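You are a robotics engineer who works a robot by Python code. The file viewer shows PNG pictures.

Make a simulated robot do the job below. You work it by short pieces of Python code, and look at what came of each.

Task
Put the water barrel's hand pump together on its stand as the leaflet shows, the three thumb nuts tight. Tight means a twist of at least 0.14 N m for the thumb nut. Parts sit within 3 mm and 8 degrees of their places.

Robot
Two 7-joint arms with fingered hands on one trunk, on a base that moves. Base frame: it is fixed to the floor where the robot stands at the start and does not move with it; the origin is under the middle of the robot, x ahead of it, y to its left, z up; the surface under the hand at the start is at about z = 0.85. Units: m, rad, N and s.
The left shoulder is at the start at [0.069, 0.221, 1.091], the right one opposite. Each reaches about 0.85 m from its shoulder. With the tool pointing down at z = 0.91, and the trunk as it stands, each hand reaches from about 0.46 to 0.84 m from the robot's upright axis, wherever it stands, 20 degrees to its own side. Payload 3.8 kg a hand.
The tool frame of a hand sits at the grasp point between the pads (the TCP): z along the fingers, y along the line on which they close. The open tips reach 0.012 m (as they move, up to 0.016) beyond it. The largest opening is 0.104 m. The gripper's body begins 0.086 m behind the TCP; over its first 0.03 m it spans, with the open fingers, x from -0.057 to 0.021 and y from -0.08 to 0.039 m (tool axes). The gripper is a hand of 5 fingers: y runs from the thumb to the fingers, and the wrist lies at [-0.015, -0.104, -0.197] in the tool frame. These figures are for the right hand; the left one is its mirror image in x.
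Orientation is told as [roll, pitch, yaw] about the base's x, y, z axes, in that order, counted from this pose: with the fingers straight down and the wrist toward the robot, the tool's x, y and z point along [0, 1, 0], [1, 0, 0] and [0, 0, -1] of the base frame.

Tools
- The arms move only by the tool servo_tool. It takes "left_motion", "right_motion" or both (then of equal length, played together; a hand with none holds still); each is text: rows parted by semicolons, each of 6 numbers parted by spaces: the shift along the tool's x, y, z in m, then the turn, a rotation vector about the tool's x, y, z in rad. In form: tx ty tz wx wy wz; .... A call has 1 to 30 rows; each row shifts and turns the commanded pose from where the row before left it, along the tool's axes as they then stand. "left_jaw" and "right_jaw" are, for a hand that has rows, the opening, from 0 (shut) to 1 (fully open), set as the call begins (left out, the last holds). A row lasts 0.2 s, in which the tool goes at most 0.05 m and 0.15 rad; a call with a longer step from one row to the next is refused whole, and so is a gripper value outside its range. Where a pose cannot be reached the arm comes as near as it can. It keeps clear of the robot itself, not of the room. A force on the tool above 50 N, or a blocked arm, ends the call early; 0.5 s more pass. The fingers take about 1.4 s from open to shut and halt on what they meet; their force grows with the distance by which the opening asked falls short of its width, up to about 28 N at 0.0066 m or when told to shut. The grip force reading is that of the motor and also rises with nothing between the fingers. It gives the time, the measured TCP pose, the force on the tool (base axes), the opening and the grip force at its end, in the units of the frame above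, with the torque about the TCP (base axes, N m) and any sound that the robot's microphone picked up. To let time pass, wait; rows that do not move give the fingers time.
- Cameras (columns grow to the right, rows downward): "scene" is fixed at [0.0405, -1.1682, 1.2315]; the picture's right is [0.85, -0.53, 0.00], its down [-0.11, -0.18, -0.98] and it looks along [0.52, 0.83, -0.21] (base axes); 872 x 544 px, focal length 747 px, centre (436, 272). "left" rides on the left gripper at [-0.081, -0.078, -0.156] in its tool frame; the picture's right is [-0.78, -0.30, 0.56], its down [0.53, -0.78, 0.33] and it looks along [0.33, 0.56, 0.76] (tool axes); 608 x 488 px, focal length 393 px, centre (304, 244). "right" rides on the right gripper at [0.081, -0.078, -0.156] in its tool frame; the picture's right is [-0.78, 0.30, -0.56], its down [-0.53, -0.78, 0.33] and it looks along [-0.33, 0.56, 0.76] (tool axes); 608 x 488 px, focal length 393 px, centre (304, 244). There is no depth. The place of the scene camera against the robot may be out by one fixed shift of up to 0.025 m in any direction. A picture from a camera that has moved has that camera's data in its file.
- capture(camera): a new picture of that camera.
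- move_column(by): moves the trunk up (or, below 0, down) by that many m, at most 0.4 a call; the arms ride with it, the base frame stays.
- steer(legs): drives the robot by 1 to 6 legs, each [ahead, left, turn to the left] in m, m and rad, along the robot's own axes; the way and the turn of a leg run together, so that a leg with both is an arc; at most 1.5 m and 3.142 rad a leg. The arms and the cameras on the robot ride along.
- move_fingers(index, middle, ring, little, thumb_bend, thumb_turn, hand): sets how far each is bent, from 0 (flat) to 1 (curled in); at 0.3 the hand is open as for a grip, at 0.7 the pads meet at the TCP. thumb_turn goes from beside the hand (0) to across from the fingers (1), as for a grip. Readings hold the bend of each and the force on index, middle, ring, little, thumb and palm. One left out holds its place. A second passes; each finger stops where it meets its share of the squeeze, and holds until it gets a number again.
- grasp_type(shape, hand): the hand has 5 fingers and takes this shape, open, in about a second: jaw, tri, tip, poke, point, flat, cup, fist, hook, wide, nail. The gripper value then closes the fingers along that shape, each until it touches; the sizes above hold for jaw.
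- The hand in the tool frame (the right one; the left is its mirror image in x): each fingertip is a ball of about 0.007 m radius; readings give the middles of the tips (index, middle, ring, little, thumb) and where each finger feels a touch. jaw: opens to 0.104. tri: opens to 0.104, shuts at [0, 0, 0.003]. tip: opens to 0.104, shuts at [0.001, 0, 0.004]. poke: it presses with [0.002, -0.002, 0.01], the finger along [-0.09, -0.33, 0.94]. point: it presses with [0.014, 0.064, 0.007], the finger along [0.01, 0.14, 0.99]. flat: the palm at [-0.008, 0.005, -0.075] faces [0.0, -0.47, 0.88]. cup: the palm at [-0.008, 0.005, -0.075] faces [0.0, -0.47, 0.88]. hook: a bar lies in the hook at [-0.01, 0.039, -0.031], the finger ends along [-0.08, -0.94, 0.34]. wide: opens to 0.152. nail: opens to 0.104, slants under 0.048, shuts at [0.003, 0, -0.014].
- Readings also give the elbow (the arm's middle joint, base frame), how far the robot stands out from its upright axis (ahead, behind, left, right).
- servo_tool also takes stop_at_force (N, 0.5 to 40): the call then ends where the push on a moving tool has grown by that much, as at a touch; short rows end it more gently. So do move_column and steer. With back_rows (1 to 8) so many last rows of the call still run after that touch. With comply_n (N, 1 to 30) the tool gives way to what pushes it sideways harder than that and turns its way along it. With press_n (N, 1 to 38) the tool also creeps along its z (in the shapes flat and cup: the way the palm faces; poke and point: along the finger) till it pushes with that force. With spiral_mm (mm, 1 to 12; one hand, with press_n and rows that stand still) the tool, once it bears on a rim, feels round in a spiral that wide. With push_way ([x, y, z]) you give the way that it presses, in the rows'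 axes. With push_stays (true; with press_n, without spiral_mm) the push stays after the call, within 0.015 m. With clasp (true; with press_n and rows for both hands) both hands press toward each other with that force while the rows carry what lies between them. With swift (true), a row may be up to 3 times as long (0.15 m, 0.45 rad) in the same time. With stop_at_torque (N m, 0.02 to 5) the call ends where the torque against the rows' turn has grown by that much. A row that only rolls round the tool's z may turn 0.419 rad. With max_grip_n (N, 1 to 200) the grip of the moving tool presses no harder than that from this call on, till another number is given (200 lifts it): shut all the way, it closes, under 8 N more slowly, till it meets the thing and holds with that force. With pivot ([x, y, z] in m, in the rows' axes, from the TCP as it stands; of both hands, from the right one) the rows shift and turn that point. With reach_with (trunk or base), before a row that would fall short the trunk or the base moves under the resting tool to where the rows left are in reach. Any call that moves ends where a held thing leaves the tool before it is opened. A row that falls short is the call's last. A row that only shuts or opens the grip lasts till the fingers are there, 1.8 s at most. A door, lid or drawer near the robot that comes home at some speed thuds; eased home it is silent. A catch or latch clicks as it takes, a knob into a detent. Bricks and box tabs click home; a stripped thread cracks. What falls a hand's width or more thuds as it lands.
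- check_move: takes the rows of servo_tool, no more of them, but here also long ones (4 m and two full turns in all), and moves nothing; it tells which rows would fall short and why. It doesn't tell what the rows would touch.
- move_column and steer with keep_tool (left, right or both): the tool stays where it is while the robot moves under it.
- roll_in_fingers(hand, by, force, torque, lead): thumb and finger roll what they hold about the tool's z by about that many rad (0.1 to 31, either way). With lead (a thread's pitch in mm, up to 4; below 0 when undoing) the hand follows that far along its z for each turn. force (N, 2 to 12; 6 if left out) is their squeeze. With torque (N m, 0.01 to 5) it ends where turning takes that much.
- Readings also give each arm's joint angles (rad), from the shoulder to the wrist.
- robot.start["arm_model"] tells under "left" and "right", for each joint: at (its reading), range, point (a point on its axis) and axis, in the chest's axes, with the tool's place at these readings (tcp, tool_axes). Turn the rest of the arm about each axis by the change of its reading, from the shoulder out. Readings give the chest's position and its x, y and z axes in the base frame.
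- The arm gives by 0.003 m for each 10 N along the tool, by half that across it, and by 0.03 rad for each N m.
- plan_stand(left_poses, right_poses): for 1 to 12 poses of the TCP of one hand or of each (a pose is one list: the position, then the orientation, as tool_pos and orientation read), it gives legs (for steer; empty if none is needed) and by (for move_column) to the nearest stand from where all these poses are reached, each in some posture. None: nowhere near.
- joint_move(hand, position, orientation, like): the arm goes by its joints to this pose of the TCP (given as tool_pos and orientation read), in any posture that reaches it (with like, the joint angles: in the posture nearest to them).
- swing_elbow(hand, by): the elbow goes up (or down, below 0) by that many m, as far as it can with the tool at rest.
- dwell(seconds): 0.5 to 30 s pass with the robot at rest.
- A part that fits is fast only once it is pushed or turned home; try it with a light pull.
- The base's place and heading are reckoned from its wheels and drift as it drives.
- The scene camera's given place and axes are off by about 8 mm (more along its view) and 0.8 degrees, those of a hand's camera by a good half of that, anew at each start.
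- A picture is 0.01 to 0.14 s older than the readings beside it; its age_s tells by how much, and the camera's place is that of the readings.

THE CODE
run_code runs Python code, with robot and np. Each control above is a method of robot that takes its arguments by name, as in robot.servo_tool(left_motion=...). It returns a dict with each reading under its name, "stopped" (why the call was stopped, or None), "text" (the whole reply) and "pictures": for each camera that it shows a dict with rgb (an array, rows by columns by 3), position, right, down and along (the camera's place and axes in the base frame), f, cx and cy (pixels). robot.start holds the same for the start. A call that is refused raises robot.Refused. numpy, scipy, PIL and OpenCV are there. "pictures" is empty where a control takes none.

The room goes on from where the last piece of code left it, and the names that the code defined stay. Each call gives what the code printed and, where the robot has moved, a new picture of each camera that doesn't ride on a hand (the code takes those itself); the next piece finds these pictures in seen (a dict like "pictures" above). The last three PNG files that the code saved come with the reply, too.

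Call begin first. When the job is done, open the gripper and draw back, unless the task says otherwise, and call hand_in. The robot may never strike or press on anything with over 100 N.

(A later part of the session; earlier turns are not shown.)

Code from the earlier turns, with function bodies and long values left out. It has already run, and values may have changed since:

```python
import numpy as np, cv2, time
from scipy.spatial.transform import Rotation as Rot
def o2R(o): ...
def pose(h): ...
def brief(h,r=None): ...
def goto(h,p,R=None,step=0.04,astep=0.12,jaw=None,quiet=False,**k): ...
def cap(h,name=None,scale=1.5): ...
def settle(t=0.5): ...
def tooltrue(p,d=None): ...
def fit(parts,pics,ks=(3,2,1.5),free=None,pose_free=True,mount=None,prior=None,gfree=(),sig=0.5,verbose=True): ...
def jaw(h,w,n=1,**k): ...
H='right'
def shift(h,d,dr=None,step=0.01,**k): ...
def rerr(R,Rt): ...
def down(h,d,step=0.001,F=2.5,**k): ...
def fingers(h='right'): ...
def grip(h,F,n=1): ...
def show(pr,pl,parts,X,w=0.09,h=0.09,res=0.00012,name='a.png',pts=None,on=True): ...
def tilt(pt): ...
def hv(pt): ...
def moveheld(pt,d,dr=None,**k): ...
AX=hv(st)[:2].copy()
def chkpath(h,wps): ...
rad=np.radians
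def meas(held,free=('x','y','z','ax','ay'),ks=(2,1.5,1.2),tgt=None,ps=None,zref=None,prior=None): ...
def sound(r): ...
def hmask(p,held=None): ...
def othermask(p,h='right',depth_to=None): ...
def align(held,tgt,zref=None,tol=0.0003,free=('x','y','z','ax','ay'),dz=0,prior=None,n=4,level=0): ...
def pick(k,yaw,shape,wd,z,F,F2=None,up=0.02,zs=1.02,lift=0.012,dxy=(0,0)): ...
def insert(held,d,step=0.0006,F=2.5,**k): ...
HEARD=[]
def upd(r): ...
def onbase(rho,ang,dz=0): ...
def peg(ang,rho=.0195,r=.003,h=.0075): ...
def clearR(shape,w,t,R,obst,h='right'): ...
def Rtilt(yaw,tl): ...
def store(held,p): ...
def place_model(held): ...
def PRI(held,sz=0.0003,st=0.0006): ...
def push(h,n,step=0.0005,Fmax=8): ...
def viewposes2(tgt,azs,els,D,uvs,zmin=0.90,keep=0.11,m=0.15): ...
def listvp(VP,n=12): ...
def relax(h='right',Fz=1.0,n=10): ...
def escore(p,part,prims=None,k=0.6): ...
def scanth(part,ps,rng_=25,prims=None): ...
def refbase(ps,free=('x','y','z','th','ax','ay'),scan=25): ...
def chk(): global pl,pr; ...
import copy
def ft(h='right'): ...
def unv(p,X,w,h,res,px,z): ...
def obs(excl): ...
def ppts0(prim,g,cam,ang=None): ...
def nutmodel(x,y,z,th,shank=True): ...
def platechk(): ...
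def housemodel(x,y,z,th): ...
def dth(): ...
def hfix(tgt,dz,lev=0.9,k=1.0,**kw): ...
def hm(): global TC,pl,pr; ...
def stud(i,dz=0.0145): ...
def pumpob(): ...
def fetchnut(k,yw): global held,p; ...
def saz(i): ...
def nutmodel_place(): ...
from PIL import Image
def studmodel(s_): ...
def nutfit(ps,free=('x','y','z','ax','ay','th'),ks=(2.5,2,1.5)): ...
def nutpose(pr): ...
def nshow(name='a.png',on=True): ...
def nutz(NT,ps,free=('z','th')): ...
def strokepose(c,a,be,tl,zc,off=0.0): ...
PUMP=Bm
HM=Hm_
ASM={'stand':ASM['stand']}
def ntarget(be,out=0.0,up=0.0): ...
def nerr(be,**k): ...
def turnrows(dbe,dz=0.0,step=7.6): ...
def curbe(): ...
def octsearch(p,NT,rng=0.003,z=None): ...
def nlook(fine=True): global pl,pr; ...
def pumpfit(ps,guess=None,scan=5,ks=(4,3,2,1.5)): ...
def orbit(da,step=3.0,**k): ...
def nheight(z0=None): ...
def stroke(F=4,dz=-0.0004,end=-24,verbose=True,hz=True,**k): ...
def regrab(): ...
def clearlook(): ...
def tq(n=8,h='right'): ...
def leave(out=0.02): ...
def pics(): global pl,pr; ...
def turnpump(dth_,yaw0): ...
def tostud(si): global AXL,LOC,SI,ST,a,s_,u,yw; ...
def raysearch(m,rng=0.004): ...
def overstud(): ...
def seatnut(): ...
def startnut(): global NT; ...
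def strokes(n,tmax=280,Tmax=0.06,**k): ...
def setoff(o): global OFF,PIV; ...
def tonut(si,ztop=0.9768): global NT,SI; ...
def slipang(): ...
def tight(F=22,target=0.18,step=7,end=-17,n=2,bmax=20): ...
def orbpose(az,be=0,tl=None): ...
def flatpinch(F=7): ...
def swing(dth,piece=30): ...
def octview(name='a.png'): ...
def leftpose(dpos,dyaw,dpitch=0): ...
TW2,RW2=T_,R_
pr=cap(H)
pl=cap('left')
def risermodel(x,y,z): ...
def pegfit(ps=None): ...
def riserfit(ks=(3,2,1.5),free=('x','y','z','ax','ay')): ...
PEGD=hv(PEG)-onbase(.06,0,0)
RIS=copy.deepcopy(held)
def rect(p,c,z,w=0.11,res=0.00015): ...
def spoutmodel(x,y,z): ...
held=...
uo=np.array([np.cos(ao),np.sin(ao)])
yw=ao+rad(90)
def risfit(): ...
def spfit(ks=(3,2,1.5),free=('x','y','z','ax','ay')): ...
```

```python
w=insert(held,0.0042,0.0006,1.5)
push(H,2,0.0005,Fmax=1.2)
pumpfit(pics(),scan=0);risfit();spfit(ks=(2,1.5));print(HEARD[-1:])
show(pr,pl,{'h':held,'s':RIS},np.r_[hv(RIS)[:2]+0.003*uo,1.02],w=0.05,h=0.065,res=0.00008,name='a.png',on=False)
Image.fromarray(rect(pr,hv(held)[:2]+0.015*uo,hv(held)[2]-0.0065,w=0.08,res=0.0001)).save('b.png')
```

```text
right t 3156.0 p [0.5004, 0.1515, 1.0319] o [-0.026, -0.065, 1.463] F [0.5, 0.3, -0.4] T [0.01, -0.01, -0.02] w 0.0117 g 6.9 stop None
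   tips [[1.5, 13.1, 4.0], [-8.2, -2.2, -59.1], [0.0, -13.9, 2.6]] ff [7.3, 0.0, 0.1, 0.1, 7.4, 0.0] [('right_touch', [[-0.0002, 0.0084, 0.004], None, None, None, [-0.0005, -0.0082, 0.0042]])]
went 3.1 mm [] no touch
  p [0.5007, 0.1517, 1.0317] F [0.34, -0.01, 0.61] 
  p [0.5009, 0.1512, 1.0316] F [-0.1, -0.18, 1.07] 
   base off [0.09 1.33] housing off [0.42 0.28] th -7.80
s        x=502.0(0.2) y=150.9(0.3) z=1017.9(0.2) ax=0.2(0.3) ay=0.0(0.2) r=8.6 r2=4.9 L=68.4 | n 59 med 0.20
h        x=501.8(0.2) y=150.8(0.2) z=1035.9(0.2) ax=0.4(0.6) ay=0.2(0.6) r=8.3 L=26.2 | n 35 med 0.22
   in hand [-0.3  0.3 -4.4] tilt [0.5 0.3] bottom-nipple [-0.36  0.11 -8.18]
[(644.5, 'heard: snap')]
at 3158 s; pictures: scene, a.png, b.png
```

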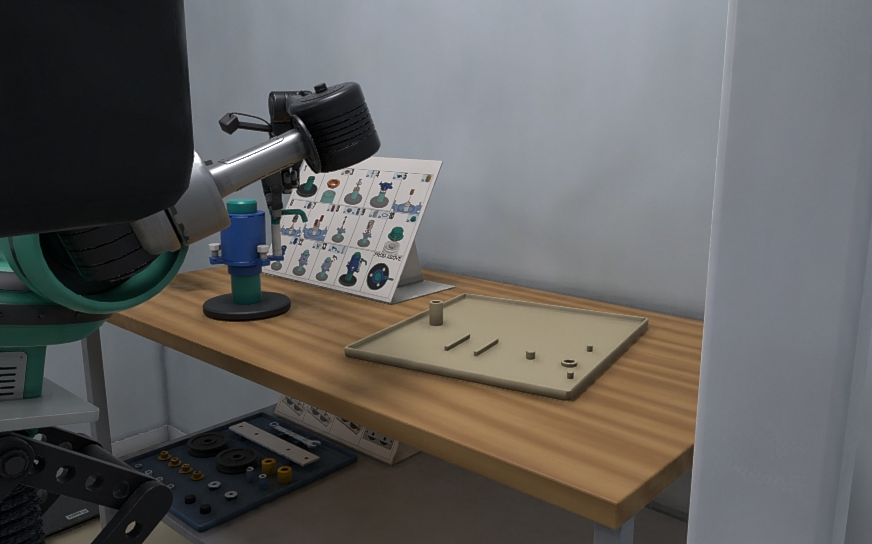

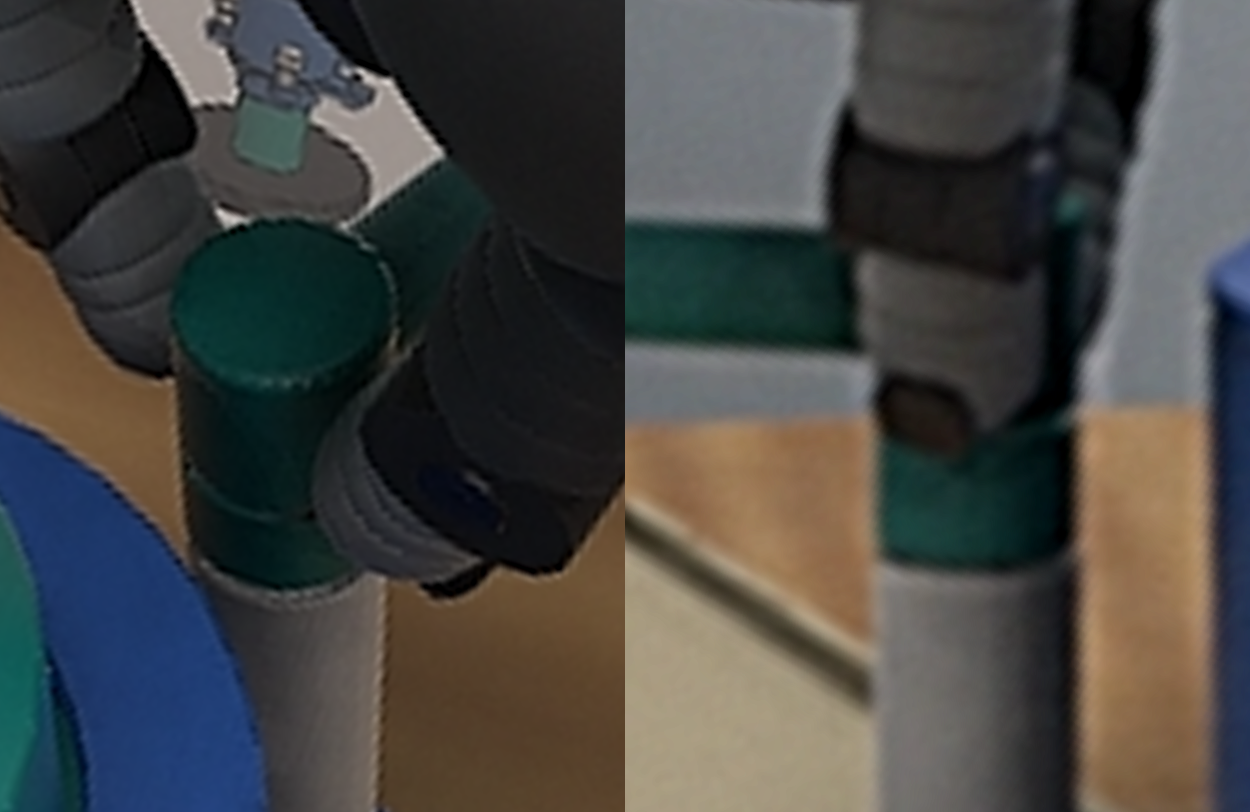

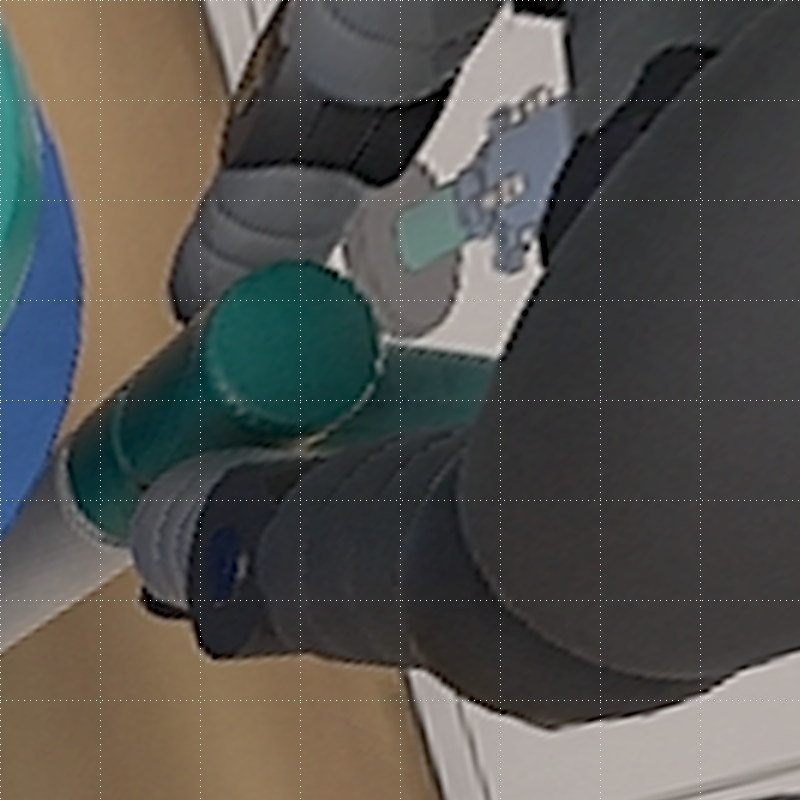

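```python
down(H,-0.001,0.0005,None);settle();brief(H)
jaw(H,0.034);settle(1.0);fingers()
down(H,-0.012,0.003,None);down(H,-0.03,0.006,None);settle()
t,R=pose(H);goto(H,[*(t[:2]+0.06*uo),1.09],[0,0,yw],step=0.015,quiet=True);settle()
pumpfit(pics(),scan=3);risfit();spfit(ks=(4,3,2,1.5))
show(pr,pl,{'h':held,'s':RIS},np.r_[hv(RIS)[:2]+0.01*uo,1.0],w=0.12,h=0.13,res=0.00018,name='a.png',on=False)
Image.fromarray(np.hstack([rect(pr,hv(held)[:2]+0.015*uo,hv(held)[2]-0.0065,w=0.1,res=0.00015),rect(pr,hv(held)[:2]+0.0*uo,0.9495,w=0.1,res=0.00015)])).save('b.png')
```

```text
right t 3158.8 p [0.5013, 0.149, 1.0316] o [-0.027, -0.062, 1.463] F [-0.1, 0.4, 1.0] T [-0.02, 0.01, 0.04] w 0.0117 g 7.1 stop None
   tips [[0.4, 24.2, 4.3], [-9.7, -3.7, -46.7], [0.0, -25.5, 3.5]] ff [0.0, 0.0, 0.1, 0.0, 0.0, 0.0] []
   base off [-0.53  0.28] housing off [-1.11 -0.56] th -7.77
s        x=502.1(0.3) y=150.0(0.3) z=1018.7(0.2) ax=-0.2(0.3) ay=0.1(0.3) r=8.6 r2=4.9 L=68.4 | n 48 med 0.51
h        x=500.0(0.3) y=148.5(0.4) z=1035.9(0.2) ax=0.5(0.9) ay=-1.6(1.0) r=8.3 L=26.2 | n 20 med 0.96
   in hand [60.6 -2.  53.9] tilt [ 0.6 -1.8] bottom-nipple [-1.31 -1.2  -9.06]
at 3167 s; pictures: scene, a.png, b.png
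```

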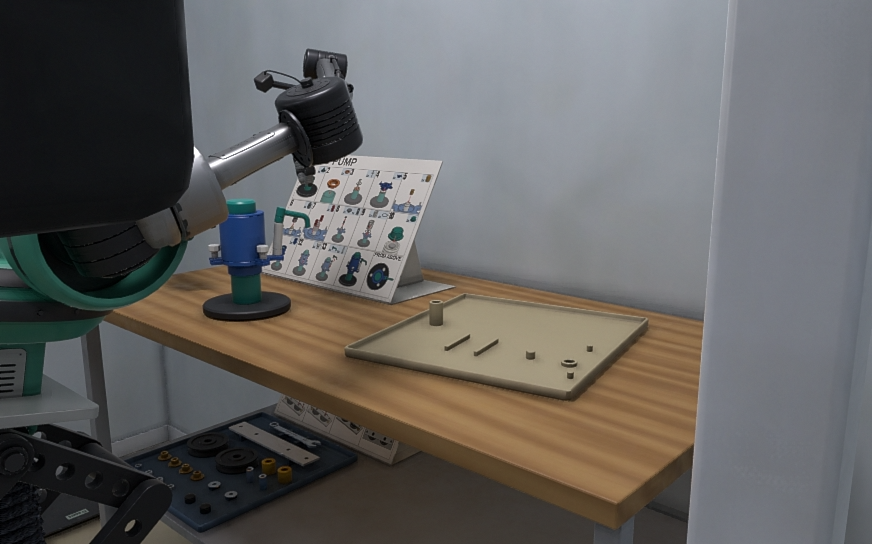

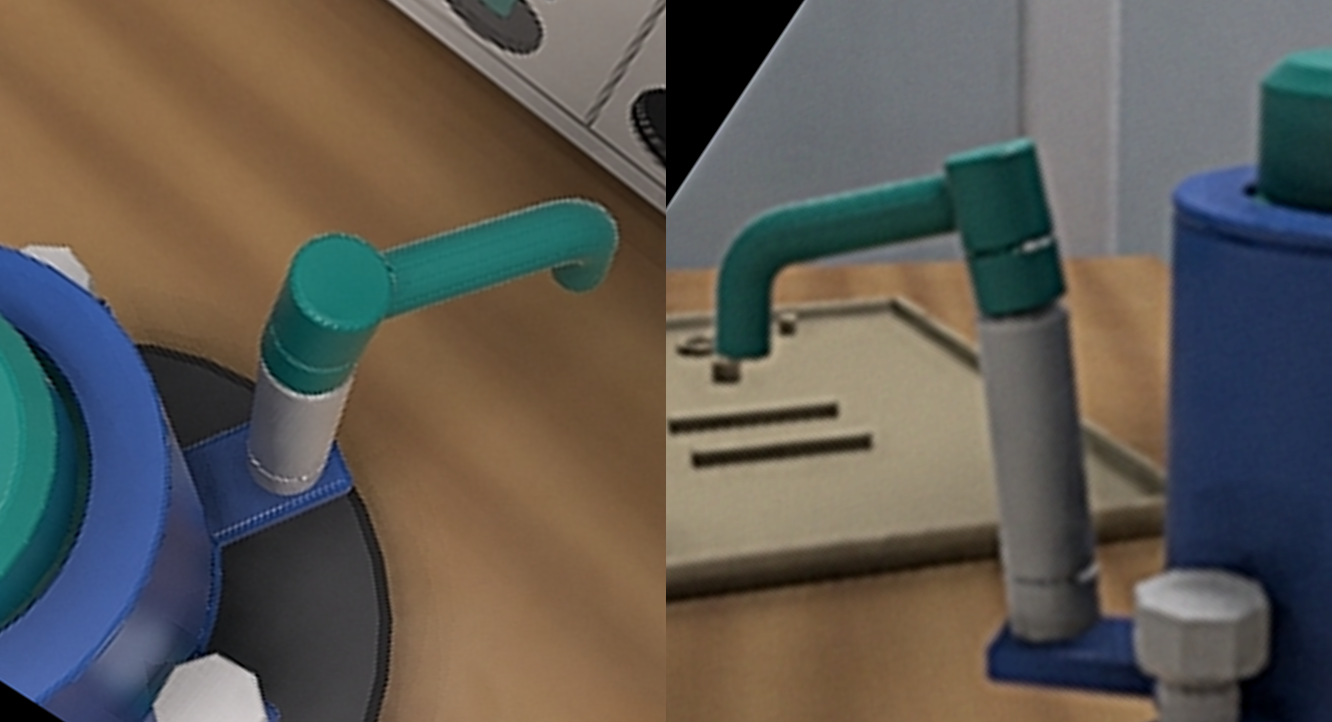

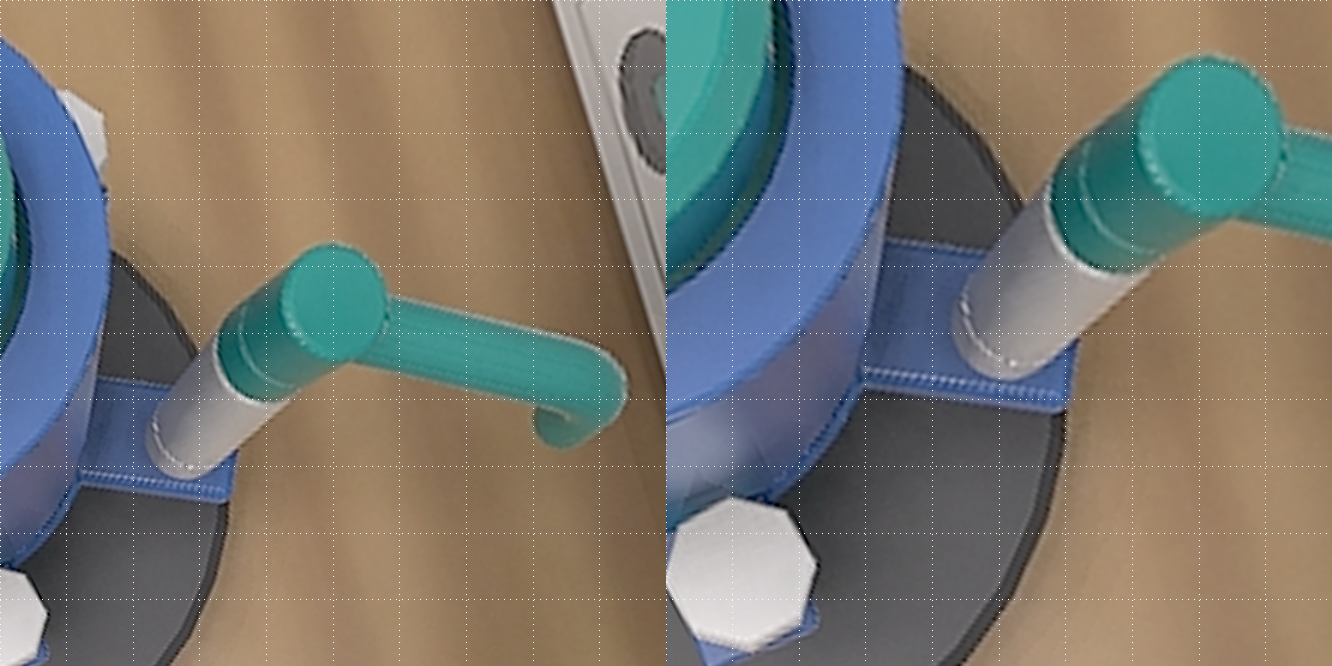

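```python
ao=PUMP['v']['th']/.05;uo=np.array([np.cos(ao),np.sin(ao),0]);to=np.array([-uo[1],uo[0],0])
base=onbase(.06,0,0)+PEGD;base[2]=0.9495
def setpose(m,bot,deg):
    rv=to*rad(deg);top=bot+Rot.from_rotvec(rv).apply([0,0,m['v']['L']]);m['v'].update(x=top[0],y=top[1],z=top[2],ax=rv[0]*.05,ay=rv[1]*.05);return top
R2=copy.deepcopy(RIS);R2['prims']=[('side','r','z-0.012','z-L+0.002',14),('near','r','z-L',16)]
top=setpose(R2,base+[0,0,0.0009],6.0);setpose(held,top-Rot.from_rotvec(to*rad(6)).apply([0,0,0.0075]),12.5)
fit({'s':R2},[pr,pl],ks=(4,3,2,1.5),pose_free=False,free=('x','y','z','ax','ay'),verbose=2)
fit({'h':held},[pr,pl],ks=(4,3,2,1.5),pose_free=False,free=('x','y','z','ax','ay'),verbose=2)
for m in(R2,held): print('lean out %.1f side %.1f'%(np.degrees(tilt(m)@to),np.degrees(-tilt(m)@uo)),(hv(m)-base)@np.c_[uo,to,[0,0,1]]*1000)
show(pr,pl,{'h':held,'s':R2},np.r_[hv(RIS)[:2]+0.01*uo[:2],1.0],w=0.09,h=0.12,res=0.00014,name='a.png')
PT=np.array([-0.014,0.064,0.007])
for az,yawl,pit in [(119,-61,0),(119,-61,-0.25),(119,-75,-0.25),(119,-61,-0.5)]:
    tip=np.r_[AX+0.053*np.array([np.cos(rad(az)),np.sin(rad(az))]),0.977];Rl_=o2R([0,pit,rad(yawl)])
    print(az,yawl,pit,(tip-Rl_@PT).round(3),Rl_[:,2].round(2),chkpath('left',[([0.39,0.36,1.08],RW2),(tip-Rl_@PT+[-0.01,0.03,0.10],Rl_),(tip-Rl_@PT,Rl_)]))
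```

```text
s        x=509.4(0.2) y=150.3(0.3) z=1018.8(0.2) ax=-0.3(0.3) ay=6.0(0.2) r=8.6 r2=4.9 L=68.4 | n 70 med 0.20
h        x=513.7(0.1) y=148.9(0.1) z=1036.7(0.1) ax=1.4(0.4) ay=12.0(0.4) r=8.3 L=26.2 | n 61 med 0.21
lean out 6.8 side 1.2 [ 7.6068  2.1985 69.2929]
lean out 13.9 side 0.3 [12.0961  1.3871 87.1873]
119 -61 0 [0.398 0.267 0.984] [ 0.  0. -1.] every row is in reach
119 -61 -0.25 [0.398 0.267 0.968] [ 0.12 -0.22 -0.97] every row is in reach
119 -75 -0.25 [0.414 0.269 0.968] [ 0.06 -0.24 -0.97] every row is in reach
119 -61 -0.5 [0.4   0.263 0.952] [ 0.23 -0.42 -0.88] every row is in reach
at 3167 s; pictures: scene, a.png
```

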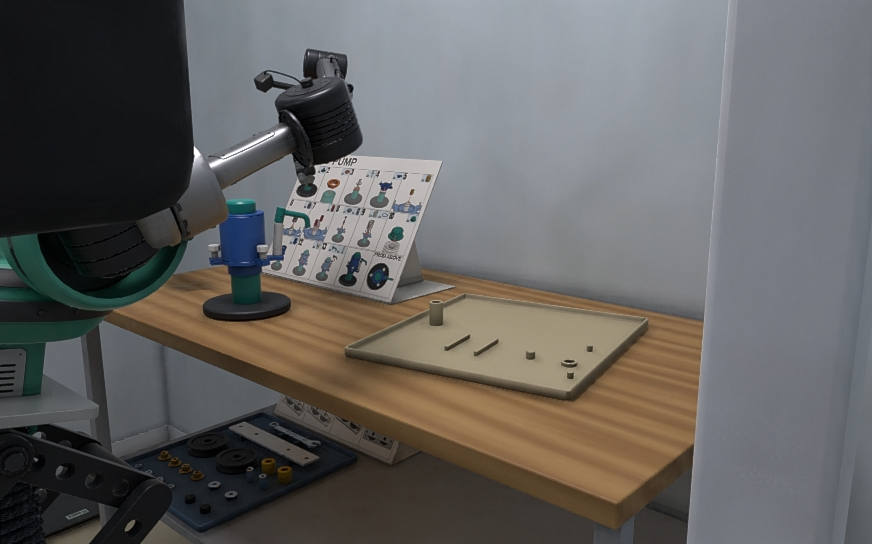

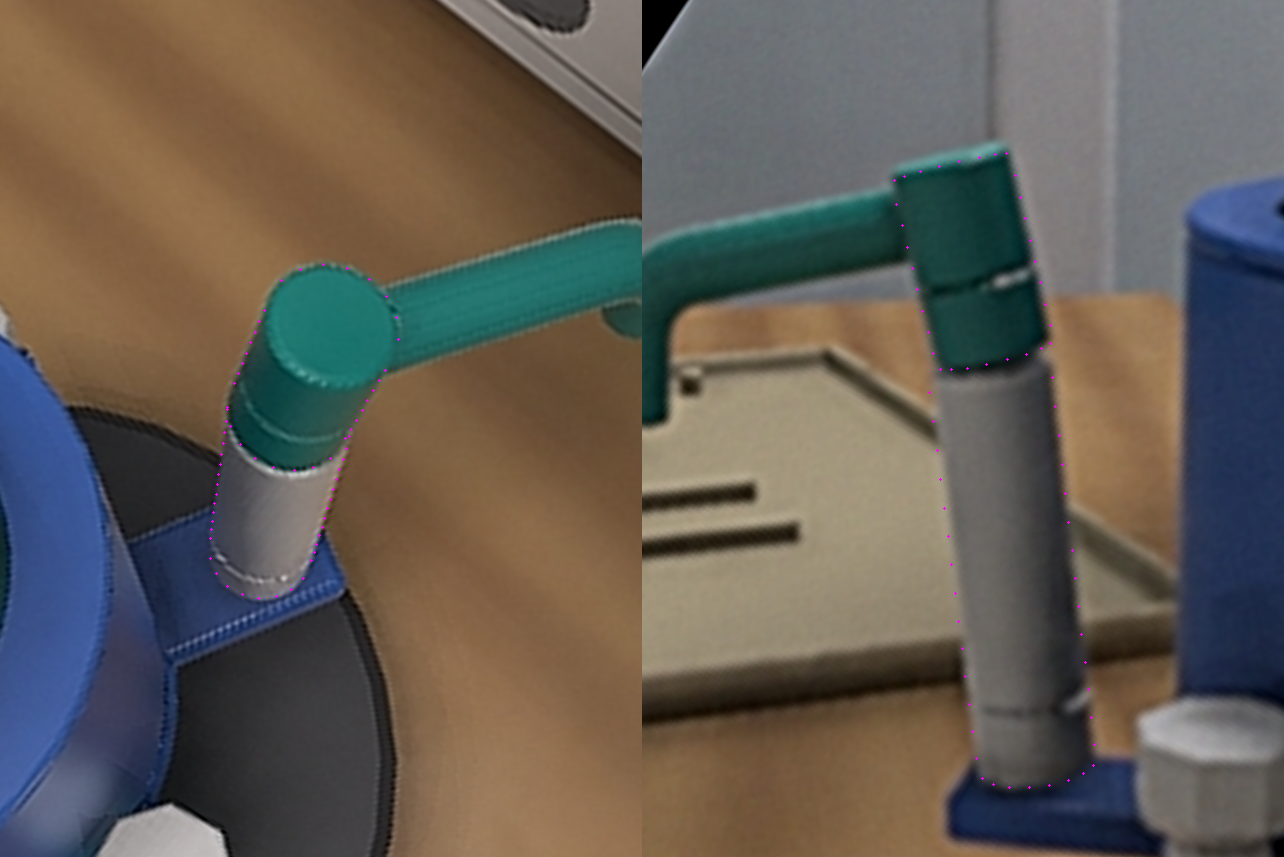

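```python
axs=Rot.from_rotvec(tilt(held)).apply([0,0,1]);cp=hv(held)-axs*0.0075
Rs=Rtilt(ao+rad(90),rad(13.5));Ts=cp-Rs@[0,0.0003,0.0035]
print(Rs[:,2],axs,clearR('tip',0.03,Ts,Rs,pumpob()))
goto(H,Ts+axs*0.05,Rs,step=0.012,astep=0.06,jaw=0.030/0.104,quiet=True,max_grip_n=20)
goto(H,Ts+axs*0.022,Rs,step=0.006,quiet=True,stop_at_force=2.5);settle()
for it in range(3):
    pumpfit(pics(),scan=0);t,R=tooltrue(pr)
    fit({'h':held},[pr,pl],ks=(2.5,2,1.5),pose_free=False,free=('x','y','z'),verbose=False);cp=hv(held)-axs*0.0075;Ts=cp-Rs@[0,0.0003,0.0035]
    e=Ts+axs*0.022-t;print(e*1000)
    if np.linalg.norm(e)<0.0008 or it==2: break
    shift(H,e,rerr(R,Rs),step=0.003);settle()
r=shift(H,-axs*0.022,step=0.002,stop_at_force=1.5);settle();brief(H);fingers()
pumpfit(pics(),scan=0);t,R=tooltrue(pr);fit({'h':held},[pr,pl],ks=(2.5,2,1.5),pose_free=False,free=('x','y','z'),verbose=2);print('pinch point in tool',(hv(held)-axs*0.0075-t)@R*1000)
show(pr,pl,{'h':held},np.r_[hv(held)[:2],1.025],w=0.07,h=0.08,res=0.00011,name='a.png')
```

```text
[-0.2313  0.0316 -0.9724] [ 0.2379 -0.028   0.9709] {'hou': np.float64(26.9), 'but': np.float64(39.7)}
   base off [-0.47  0.38] housing off [-1.07 -0.79] th -7.79
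[-0.5641  0.2428  0.3405]
right t 3173.4 p [0.5126, 0.1489, 1.0328] o [0.241, -0.002, 1.43] F [-0.2, -0.7, 0.2] T [-0.02, -0.01, -0.02] w 0.0272 g 0.1 stop None
   tips [[-0.7, 22.4, 4.1], [-9.3, -4.0, -47.7], [0.0, -23.0, 3.6]] ff [0.0, 0.1, 0.0, 0.0, 0.1, 0.0] []
   base off [-0.24  0.48] housing off [-0.88 -0.62] th -7.77
h        x=514.0(0.1) y=149.0(0.1) z=1036.1(0.1) ax=1.4 ay=12.0 r=8.3 L=26.2 | n 54 med 0.32
pinch point in tool [0.1716 0.7488 4.0877]
at 3173 s; pictures: scene, a.png
```

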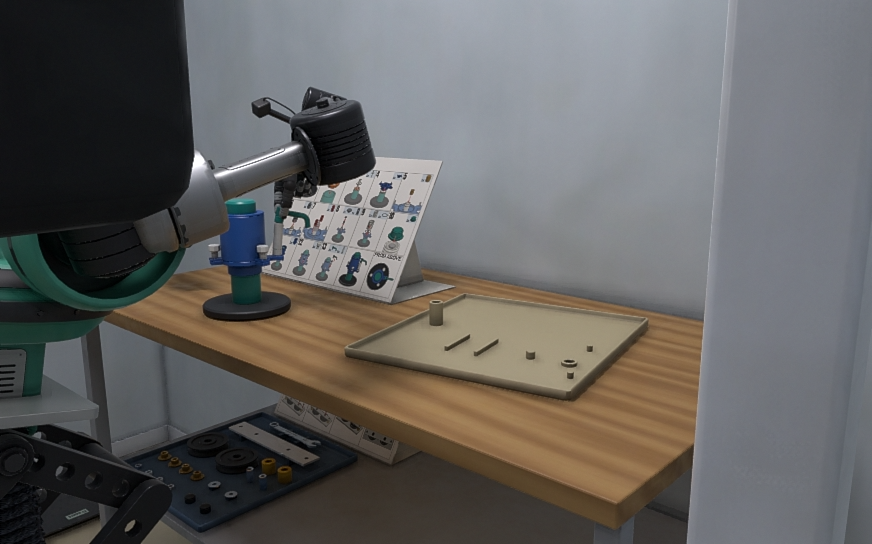

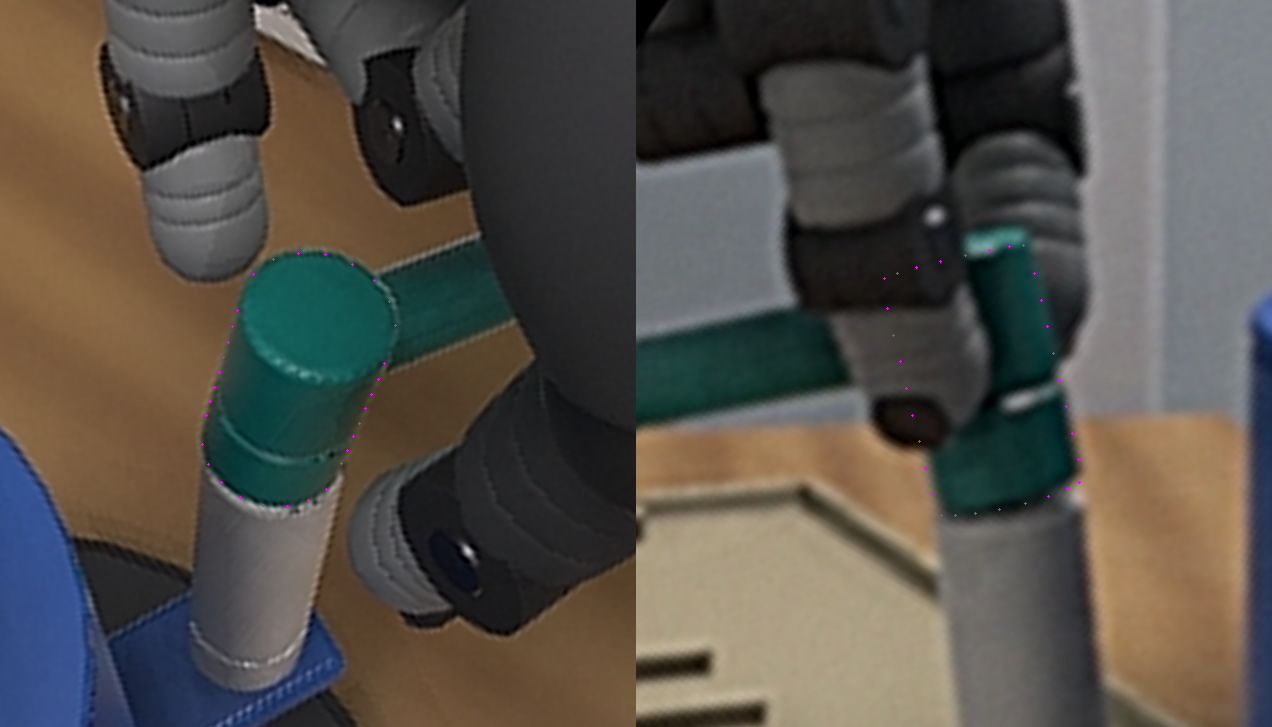

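```python
grip(H,4);grip(H,8)
def stackfit(ks=(3,2,1.5),ps=None):
    ps=ps or [pr,pl]
    fit({'h':held},ps,ks=ks,pose_free=False,free=('x','y','z','ax','ay'),verbose=False,prior={('h',n):(held['v'][n],0.002) for n in('ax','ay')})
    ao=PUMP['v']['th']/.05;uo=np.array([np.cos(ao),np.sin(ao),0]);to=np.array([-uo[1],uo[0],0]);base=onbase(.06,-0.3,0);base[2]=0.9495
    bot=hv(held)+Rot.from_rotvec(tilt(held)).apply([0,0,-held['v']['L']]);d=(bot-base)/np.linalg.norm(bot-base);rv=np.cross([0,0,1],d);top=base+d*R2['v']['L']
    R2['v'].update(x=top[0],y=top[1],z=top[2],ax=rv[0]*.05,ay=rv[1]*.05)
    fit({'s':R2},ps,ks=ks,pose_free=False,free=('x','y','z','ax','ay'),verbose=False,prior={('s','z'):(top[2],0.0004),('s','ax'):(rv[0]*.05,0.001),('s','ay'):(rv[1]*.05,0.001)})
    for n,m in(('riser',R2),('spout',held)): print('  ',n,'lean out %.1f side %.1f'%(np.degrees(tilt(m)@to),np.degrees(-tilt(m)@uo)),'top',((hv(m)-base)@np.c_[uo,to,[0,0,1]]*1000).round(1))
    return base,uo,to
pumpfit(pics(),scan=0);base,uo,to=stackfit();store(held,pr)
tgt=np.r_[base[:2],1.0364]
r=moveheld(held,tgt-hv(held),-tilt(held),step=0.0015,stop_at_force=2.5);brief(H);fingers()
pumpfit(pics(),scan=3);base,uo,to=stackfit()
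show(pr,pl,{'h':held,'s':R2},np.r_[base[:2]+0.01*uo[:2],1.0],w=0.09,h=0.12,res=0.00014,name='a.png')
```

```text
right t 3175.0 p [0.5126, 0.1489, 1.0327] o [0.241, -0.002, 1.43] F [-0.5, -0.2, -0.7] T [0.02, 0.01, 0.01] w 0.011 g 4.2 stop None
   tips [[-0.4, 13.0, 4.2], [-7.4, -4.4, -53.8], [0.2, -14.6, 3.1]] ff [4.4, 0.0, 0.0, 0.1, 4.3, 0.1] [('right_touch', [[0.001, 0.0078, 0.0039], None, None, None, [0.0019, -0.0079, 0.0024]])]
right t 3176.1 p [0.5126, 0.1489, 1.0327] o [0.241, -0.002, 1.43] F [-0.1, -0.4, 1.4] T [0.02, 0.01, 0.02] w 0.0106 g 8.0 stop None
   tips [[0.4, 13.0, 4.6], [-7.6, -2.4, -58.3], [0.2, -14.6, 3.1]] ff [8.1, 0.0, 0.0, 0.0, 8.0, 0.0] [('right_touch', [[0.0005, 0.0092, 0.004], None, None, None, [0.0013, -0.0081, 0.0035]])]
   base off [-0.35  0.53] housing off [-0.99 -0.63] th -8.03
   riser lean out 6.4 side -0.2 top [ 7.4  0.3 68.8]
   spout lean out 13.5 side 2.9 top [12.   1.4 86.5]
right t 3178.7 p [0.5006, 0.1512, 1.0344] o [0.001, -0.053, 1.434] F [-0.2, -0.1, -0.8] T [0.02, 0.0, 0.01] w 0.0113 g 4.0 stop None
   tips [[0.5, 12.5, 3.9], [-8.4, -2.9, -57.4], [0.2, -14.8, 2.7]] ff [3.9, 0.0, 0.0, 0.0, 3.9, 0.0] [('right_touch', [[0.0004, 0.0078, 0.0041], None, None, None, [0.001, -0.0087, 0.0027]])]
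   base off [-1.48  2.29] housing off [-1.29  2.15] th -7.98
   riser lean out -0.0 side 0.1 top [ 0.5  1.1 68.6]
   spout lean out 0.0 side 1.4 top [-0.2 -0.  86.5]
at 3179 s; pictures: scene, a.png
```

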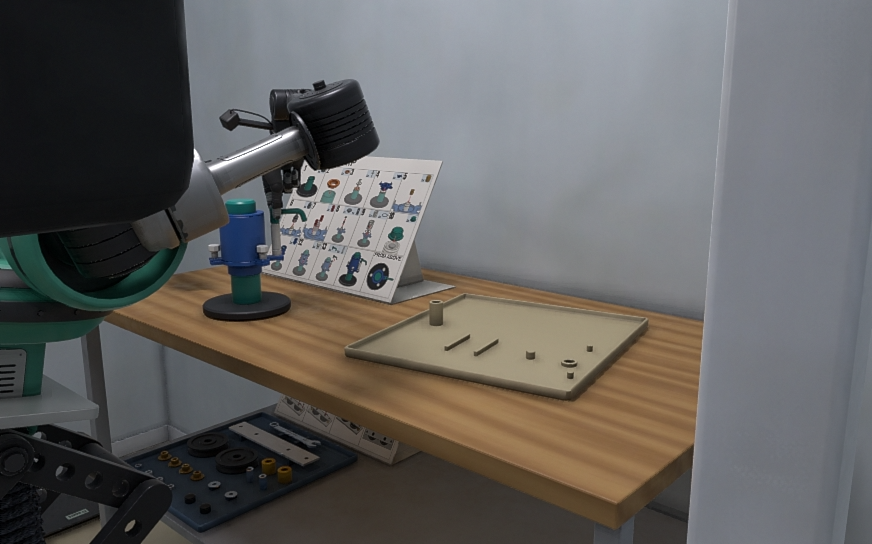

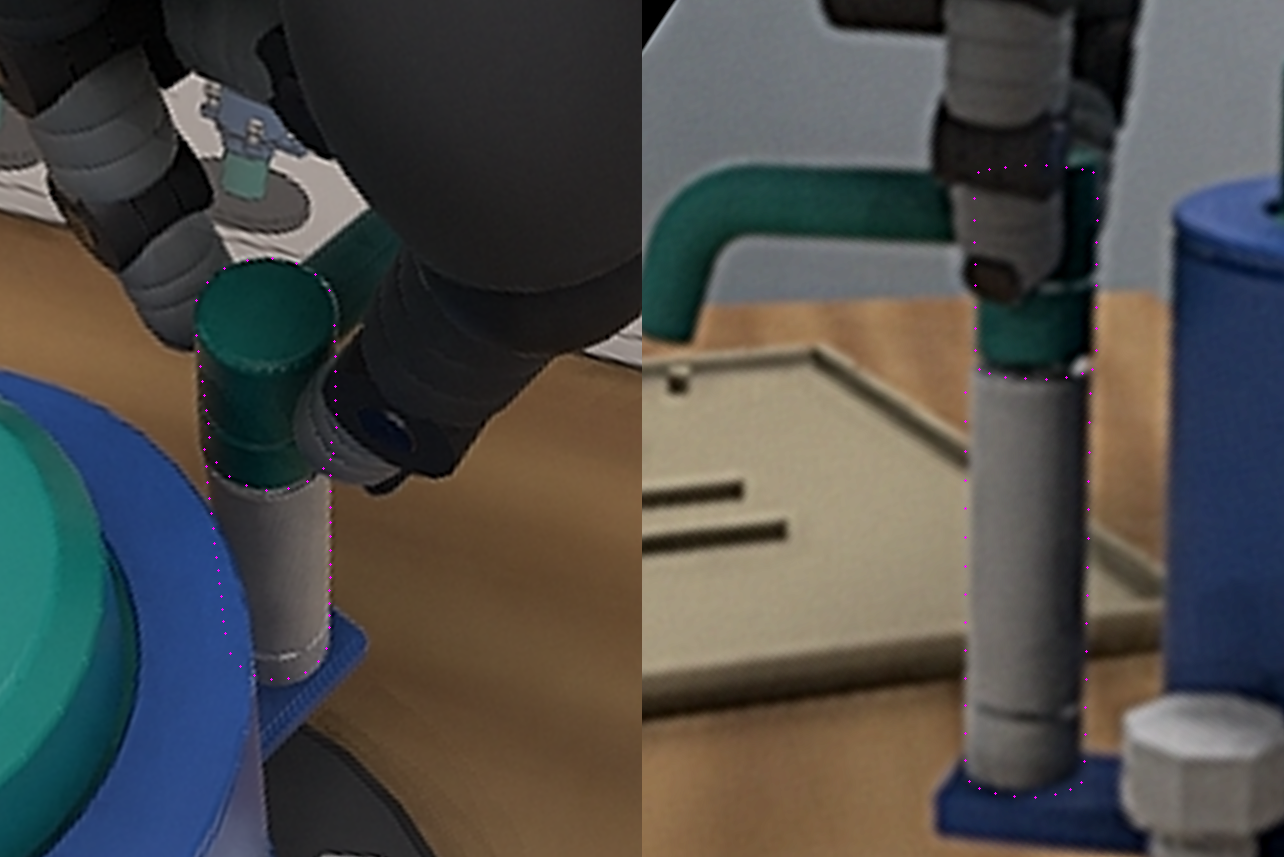

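```python
grip(H,9);down(H,0.0008,0.0004,None);settle();brief(H)
pumpfit(pics(),scan=3);base,uo,to=stackfit();store(held,pr)
print(chkpath(H,[([*(AX+0.06*np.array([np.cos(rad(a_)),np.sin(rad(a_))])),1.033],[0,0,rad(a_+90)]) for a_ in(-25,-45,-62)]))
for i in range(3):
    th=np.degrees(PUMP['v']['th']/.05);d=(-61-th)/(3-i)
    r=orbit(d,step=1.2);settle();brief(H);fingers()
    pumpfit(pics(),scan=10);place_model(held);base,uo,to=stackfit(ps=[pr])
    if r['stopped'] or abs(np.degrees(PUMP['v']['th']/.05)-th-d)>7: break
show(pr,pl,{'h':held,'s':R2,'p':PUMP},np.r_[AX+0.03*uo[:2],0.99],w=0.16,h=0.15,res=0.00024,name='a.png')
```

```text
right t 3179.5 p [0.5006, 0.1513, 1.0342] o [0.001, -0.053, 1.434] F [-1.0, 0.3, 0.3] T [-0.02, -0.02, -0.01] w 0.0116 g 4.3 stop None
   tips [[0.5, 12.5, 3.9], [-7.3, -3.8, -55.2], [0.3, -14.0, 2.9]] ff [4.6, 0.1, 0.1, 0.0, 4.4, 0.0] [('right_touch', [[0.0001, 0.0092, 0.0044], None, None, None, [0.0008, -0.0079, 0.0023]])]
right t 3180.5 p [0.5012, 0.1496, 1.0331] o [0.001, -0.053, 1.434] F [0.1, 0.5, -0.4] T [-0.01, 0.0, 0.03] w 0.0116 g 4.1 stop None
   base off [-0.24  0.54] housing off [-1.23 -0.46] th -7.88
   riser lean out -0.0 side 0.3 top [-0.2  0.8 68.6]
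   spout lean out 1.1 side 0.3 top [-0.5  0.6 86.3]
every row is in reach
right t 3184.3 p [0.4963, 0.1325, 1.0314] o [0.001, -0.055, 1.128] F [0.3, 0.1, 1.2] T [0.01, 0.02, 0.0] w 0.0116 g 4.0 stop None
   tips [[0.5, 12.5, 3.9], [-7.3, -3.8, -55.2], [0.3, -14.0, 2.9]] ff [4.7, 0.0, 0.1, 0.0, 4.5, 0.0] [('right_touch', [[0.0013, 0.0095, 0.0044], None, None, None, [0.001, -0.0075, 0.0027]])]
   base off [0.41 1.  ] housing off [-0.27  0.2 ] th -18.96
   riser lean out -0.3 side -6.4 top [-0.  -6.6 67.9]
   spout lean out 1.9 side -1.2 top [-0.2 -7.1 85.3]
right t 3188.7 p [0.4826, 0.1144, 1.0323] o [0.004, -0.053, 0.76] F [-0.4, 0.6, 0.4] T [0.02, 0.03, 0.0] w 0.0108 g 4.2 stop None
   tips [[0.5, 12.5, 3.9], [-7.3, -3.8, -55.2], [0.3, -14.0, 2.9]] ff [4.8, 0.0, 0.0, 0.1, 4.1, 0.0] [('right_touch', [[0.0013, 0.0087, 0.0038], None, None, None, [0.0006, -0.009, 0.0026]])]
   base off [0.53 1.99] housing off [-0.01  1.58] th -38.95
   riser lean out -0.4 side -7.0 top [-0.3 -7.2 67.9]
   spout lean out 3.5 side -2.5 top [ 0.6 -7.9 84.4]
right t 3193.3 p [0.4637, 0.1021, 1.0329] o [0.0, -0.05, 0.377] F [0.2, 0.2, -0.2] T [0.02, -0.06, 0.01] w 0.0113 g 4.5 stop None
   tips [[0.5, 12.5, 3.9], [-7.3, -3.8, -55.2], [0.3, -14.0, 2.9]] ff [4.9, 0.0, 0.0, 0.0, 4.5, 0.1] [('right_touch', [[0.0008, 0.0089, 0.0036], None, None, None, [0.0014, -0.0074, 0.0027]])]
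   base off [-0.42  0.51] housing off [-1.31  0.63] th -59.28
   riser lean out -0.8 side -6.7 top [-0.1 -6.9 67.8]
   spout lean out 3.0 side -1.9 top [-0.3 -8.3 85.7]
at 3193 s; pictures: scene, a.png
```

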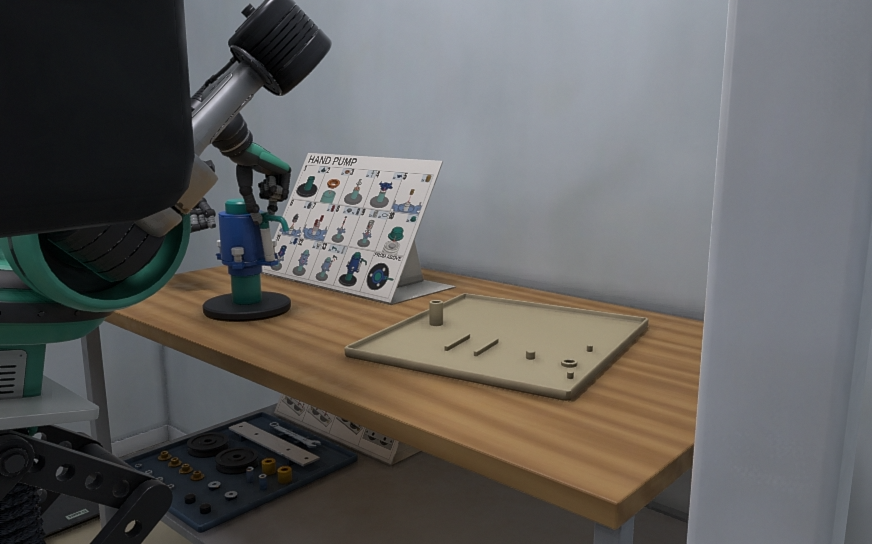

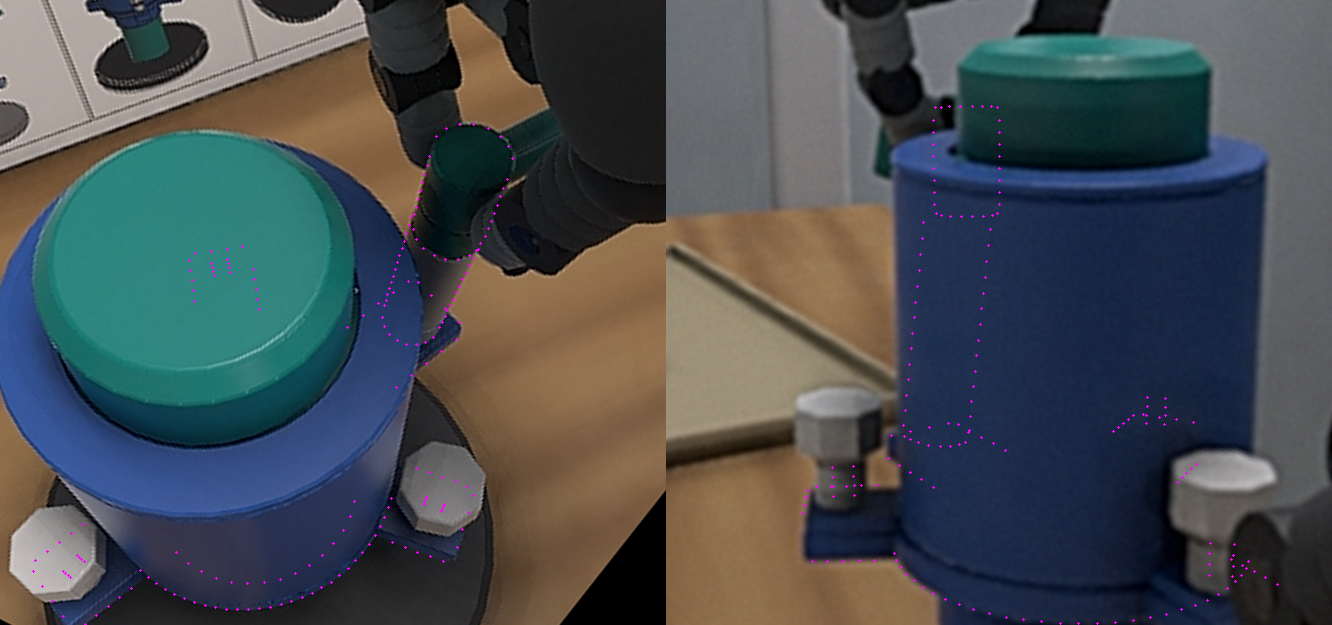

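```python
s=cap('scene');Image.fromarray(s['rgb'][180:330,185:315]).resize((910,1050),Image.LANCZOS).save('c.png')
print(HM)
show(pr,pl,{'h':HM,'p':PUMP,'s':ASM['stand']},np.r_[AX,0.98],w=0.18,h=0.2,res=0.00027,name='a.png')
```

```text
{'v': {'x': np.float64(0.4410703940344862), 'y': np.float64(0.15825229981249786), 'z': 1.033, 'ax': 0, 'ay': 0, 'r': 0.0399, 'L': 0.083}, 'prims': [('far', 'r', 'z', 48), ('side', 'r', 'z-0.004', 'z-L+0.012', 14)]}
at 3193 s; pictures: c.png, a.png
```

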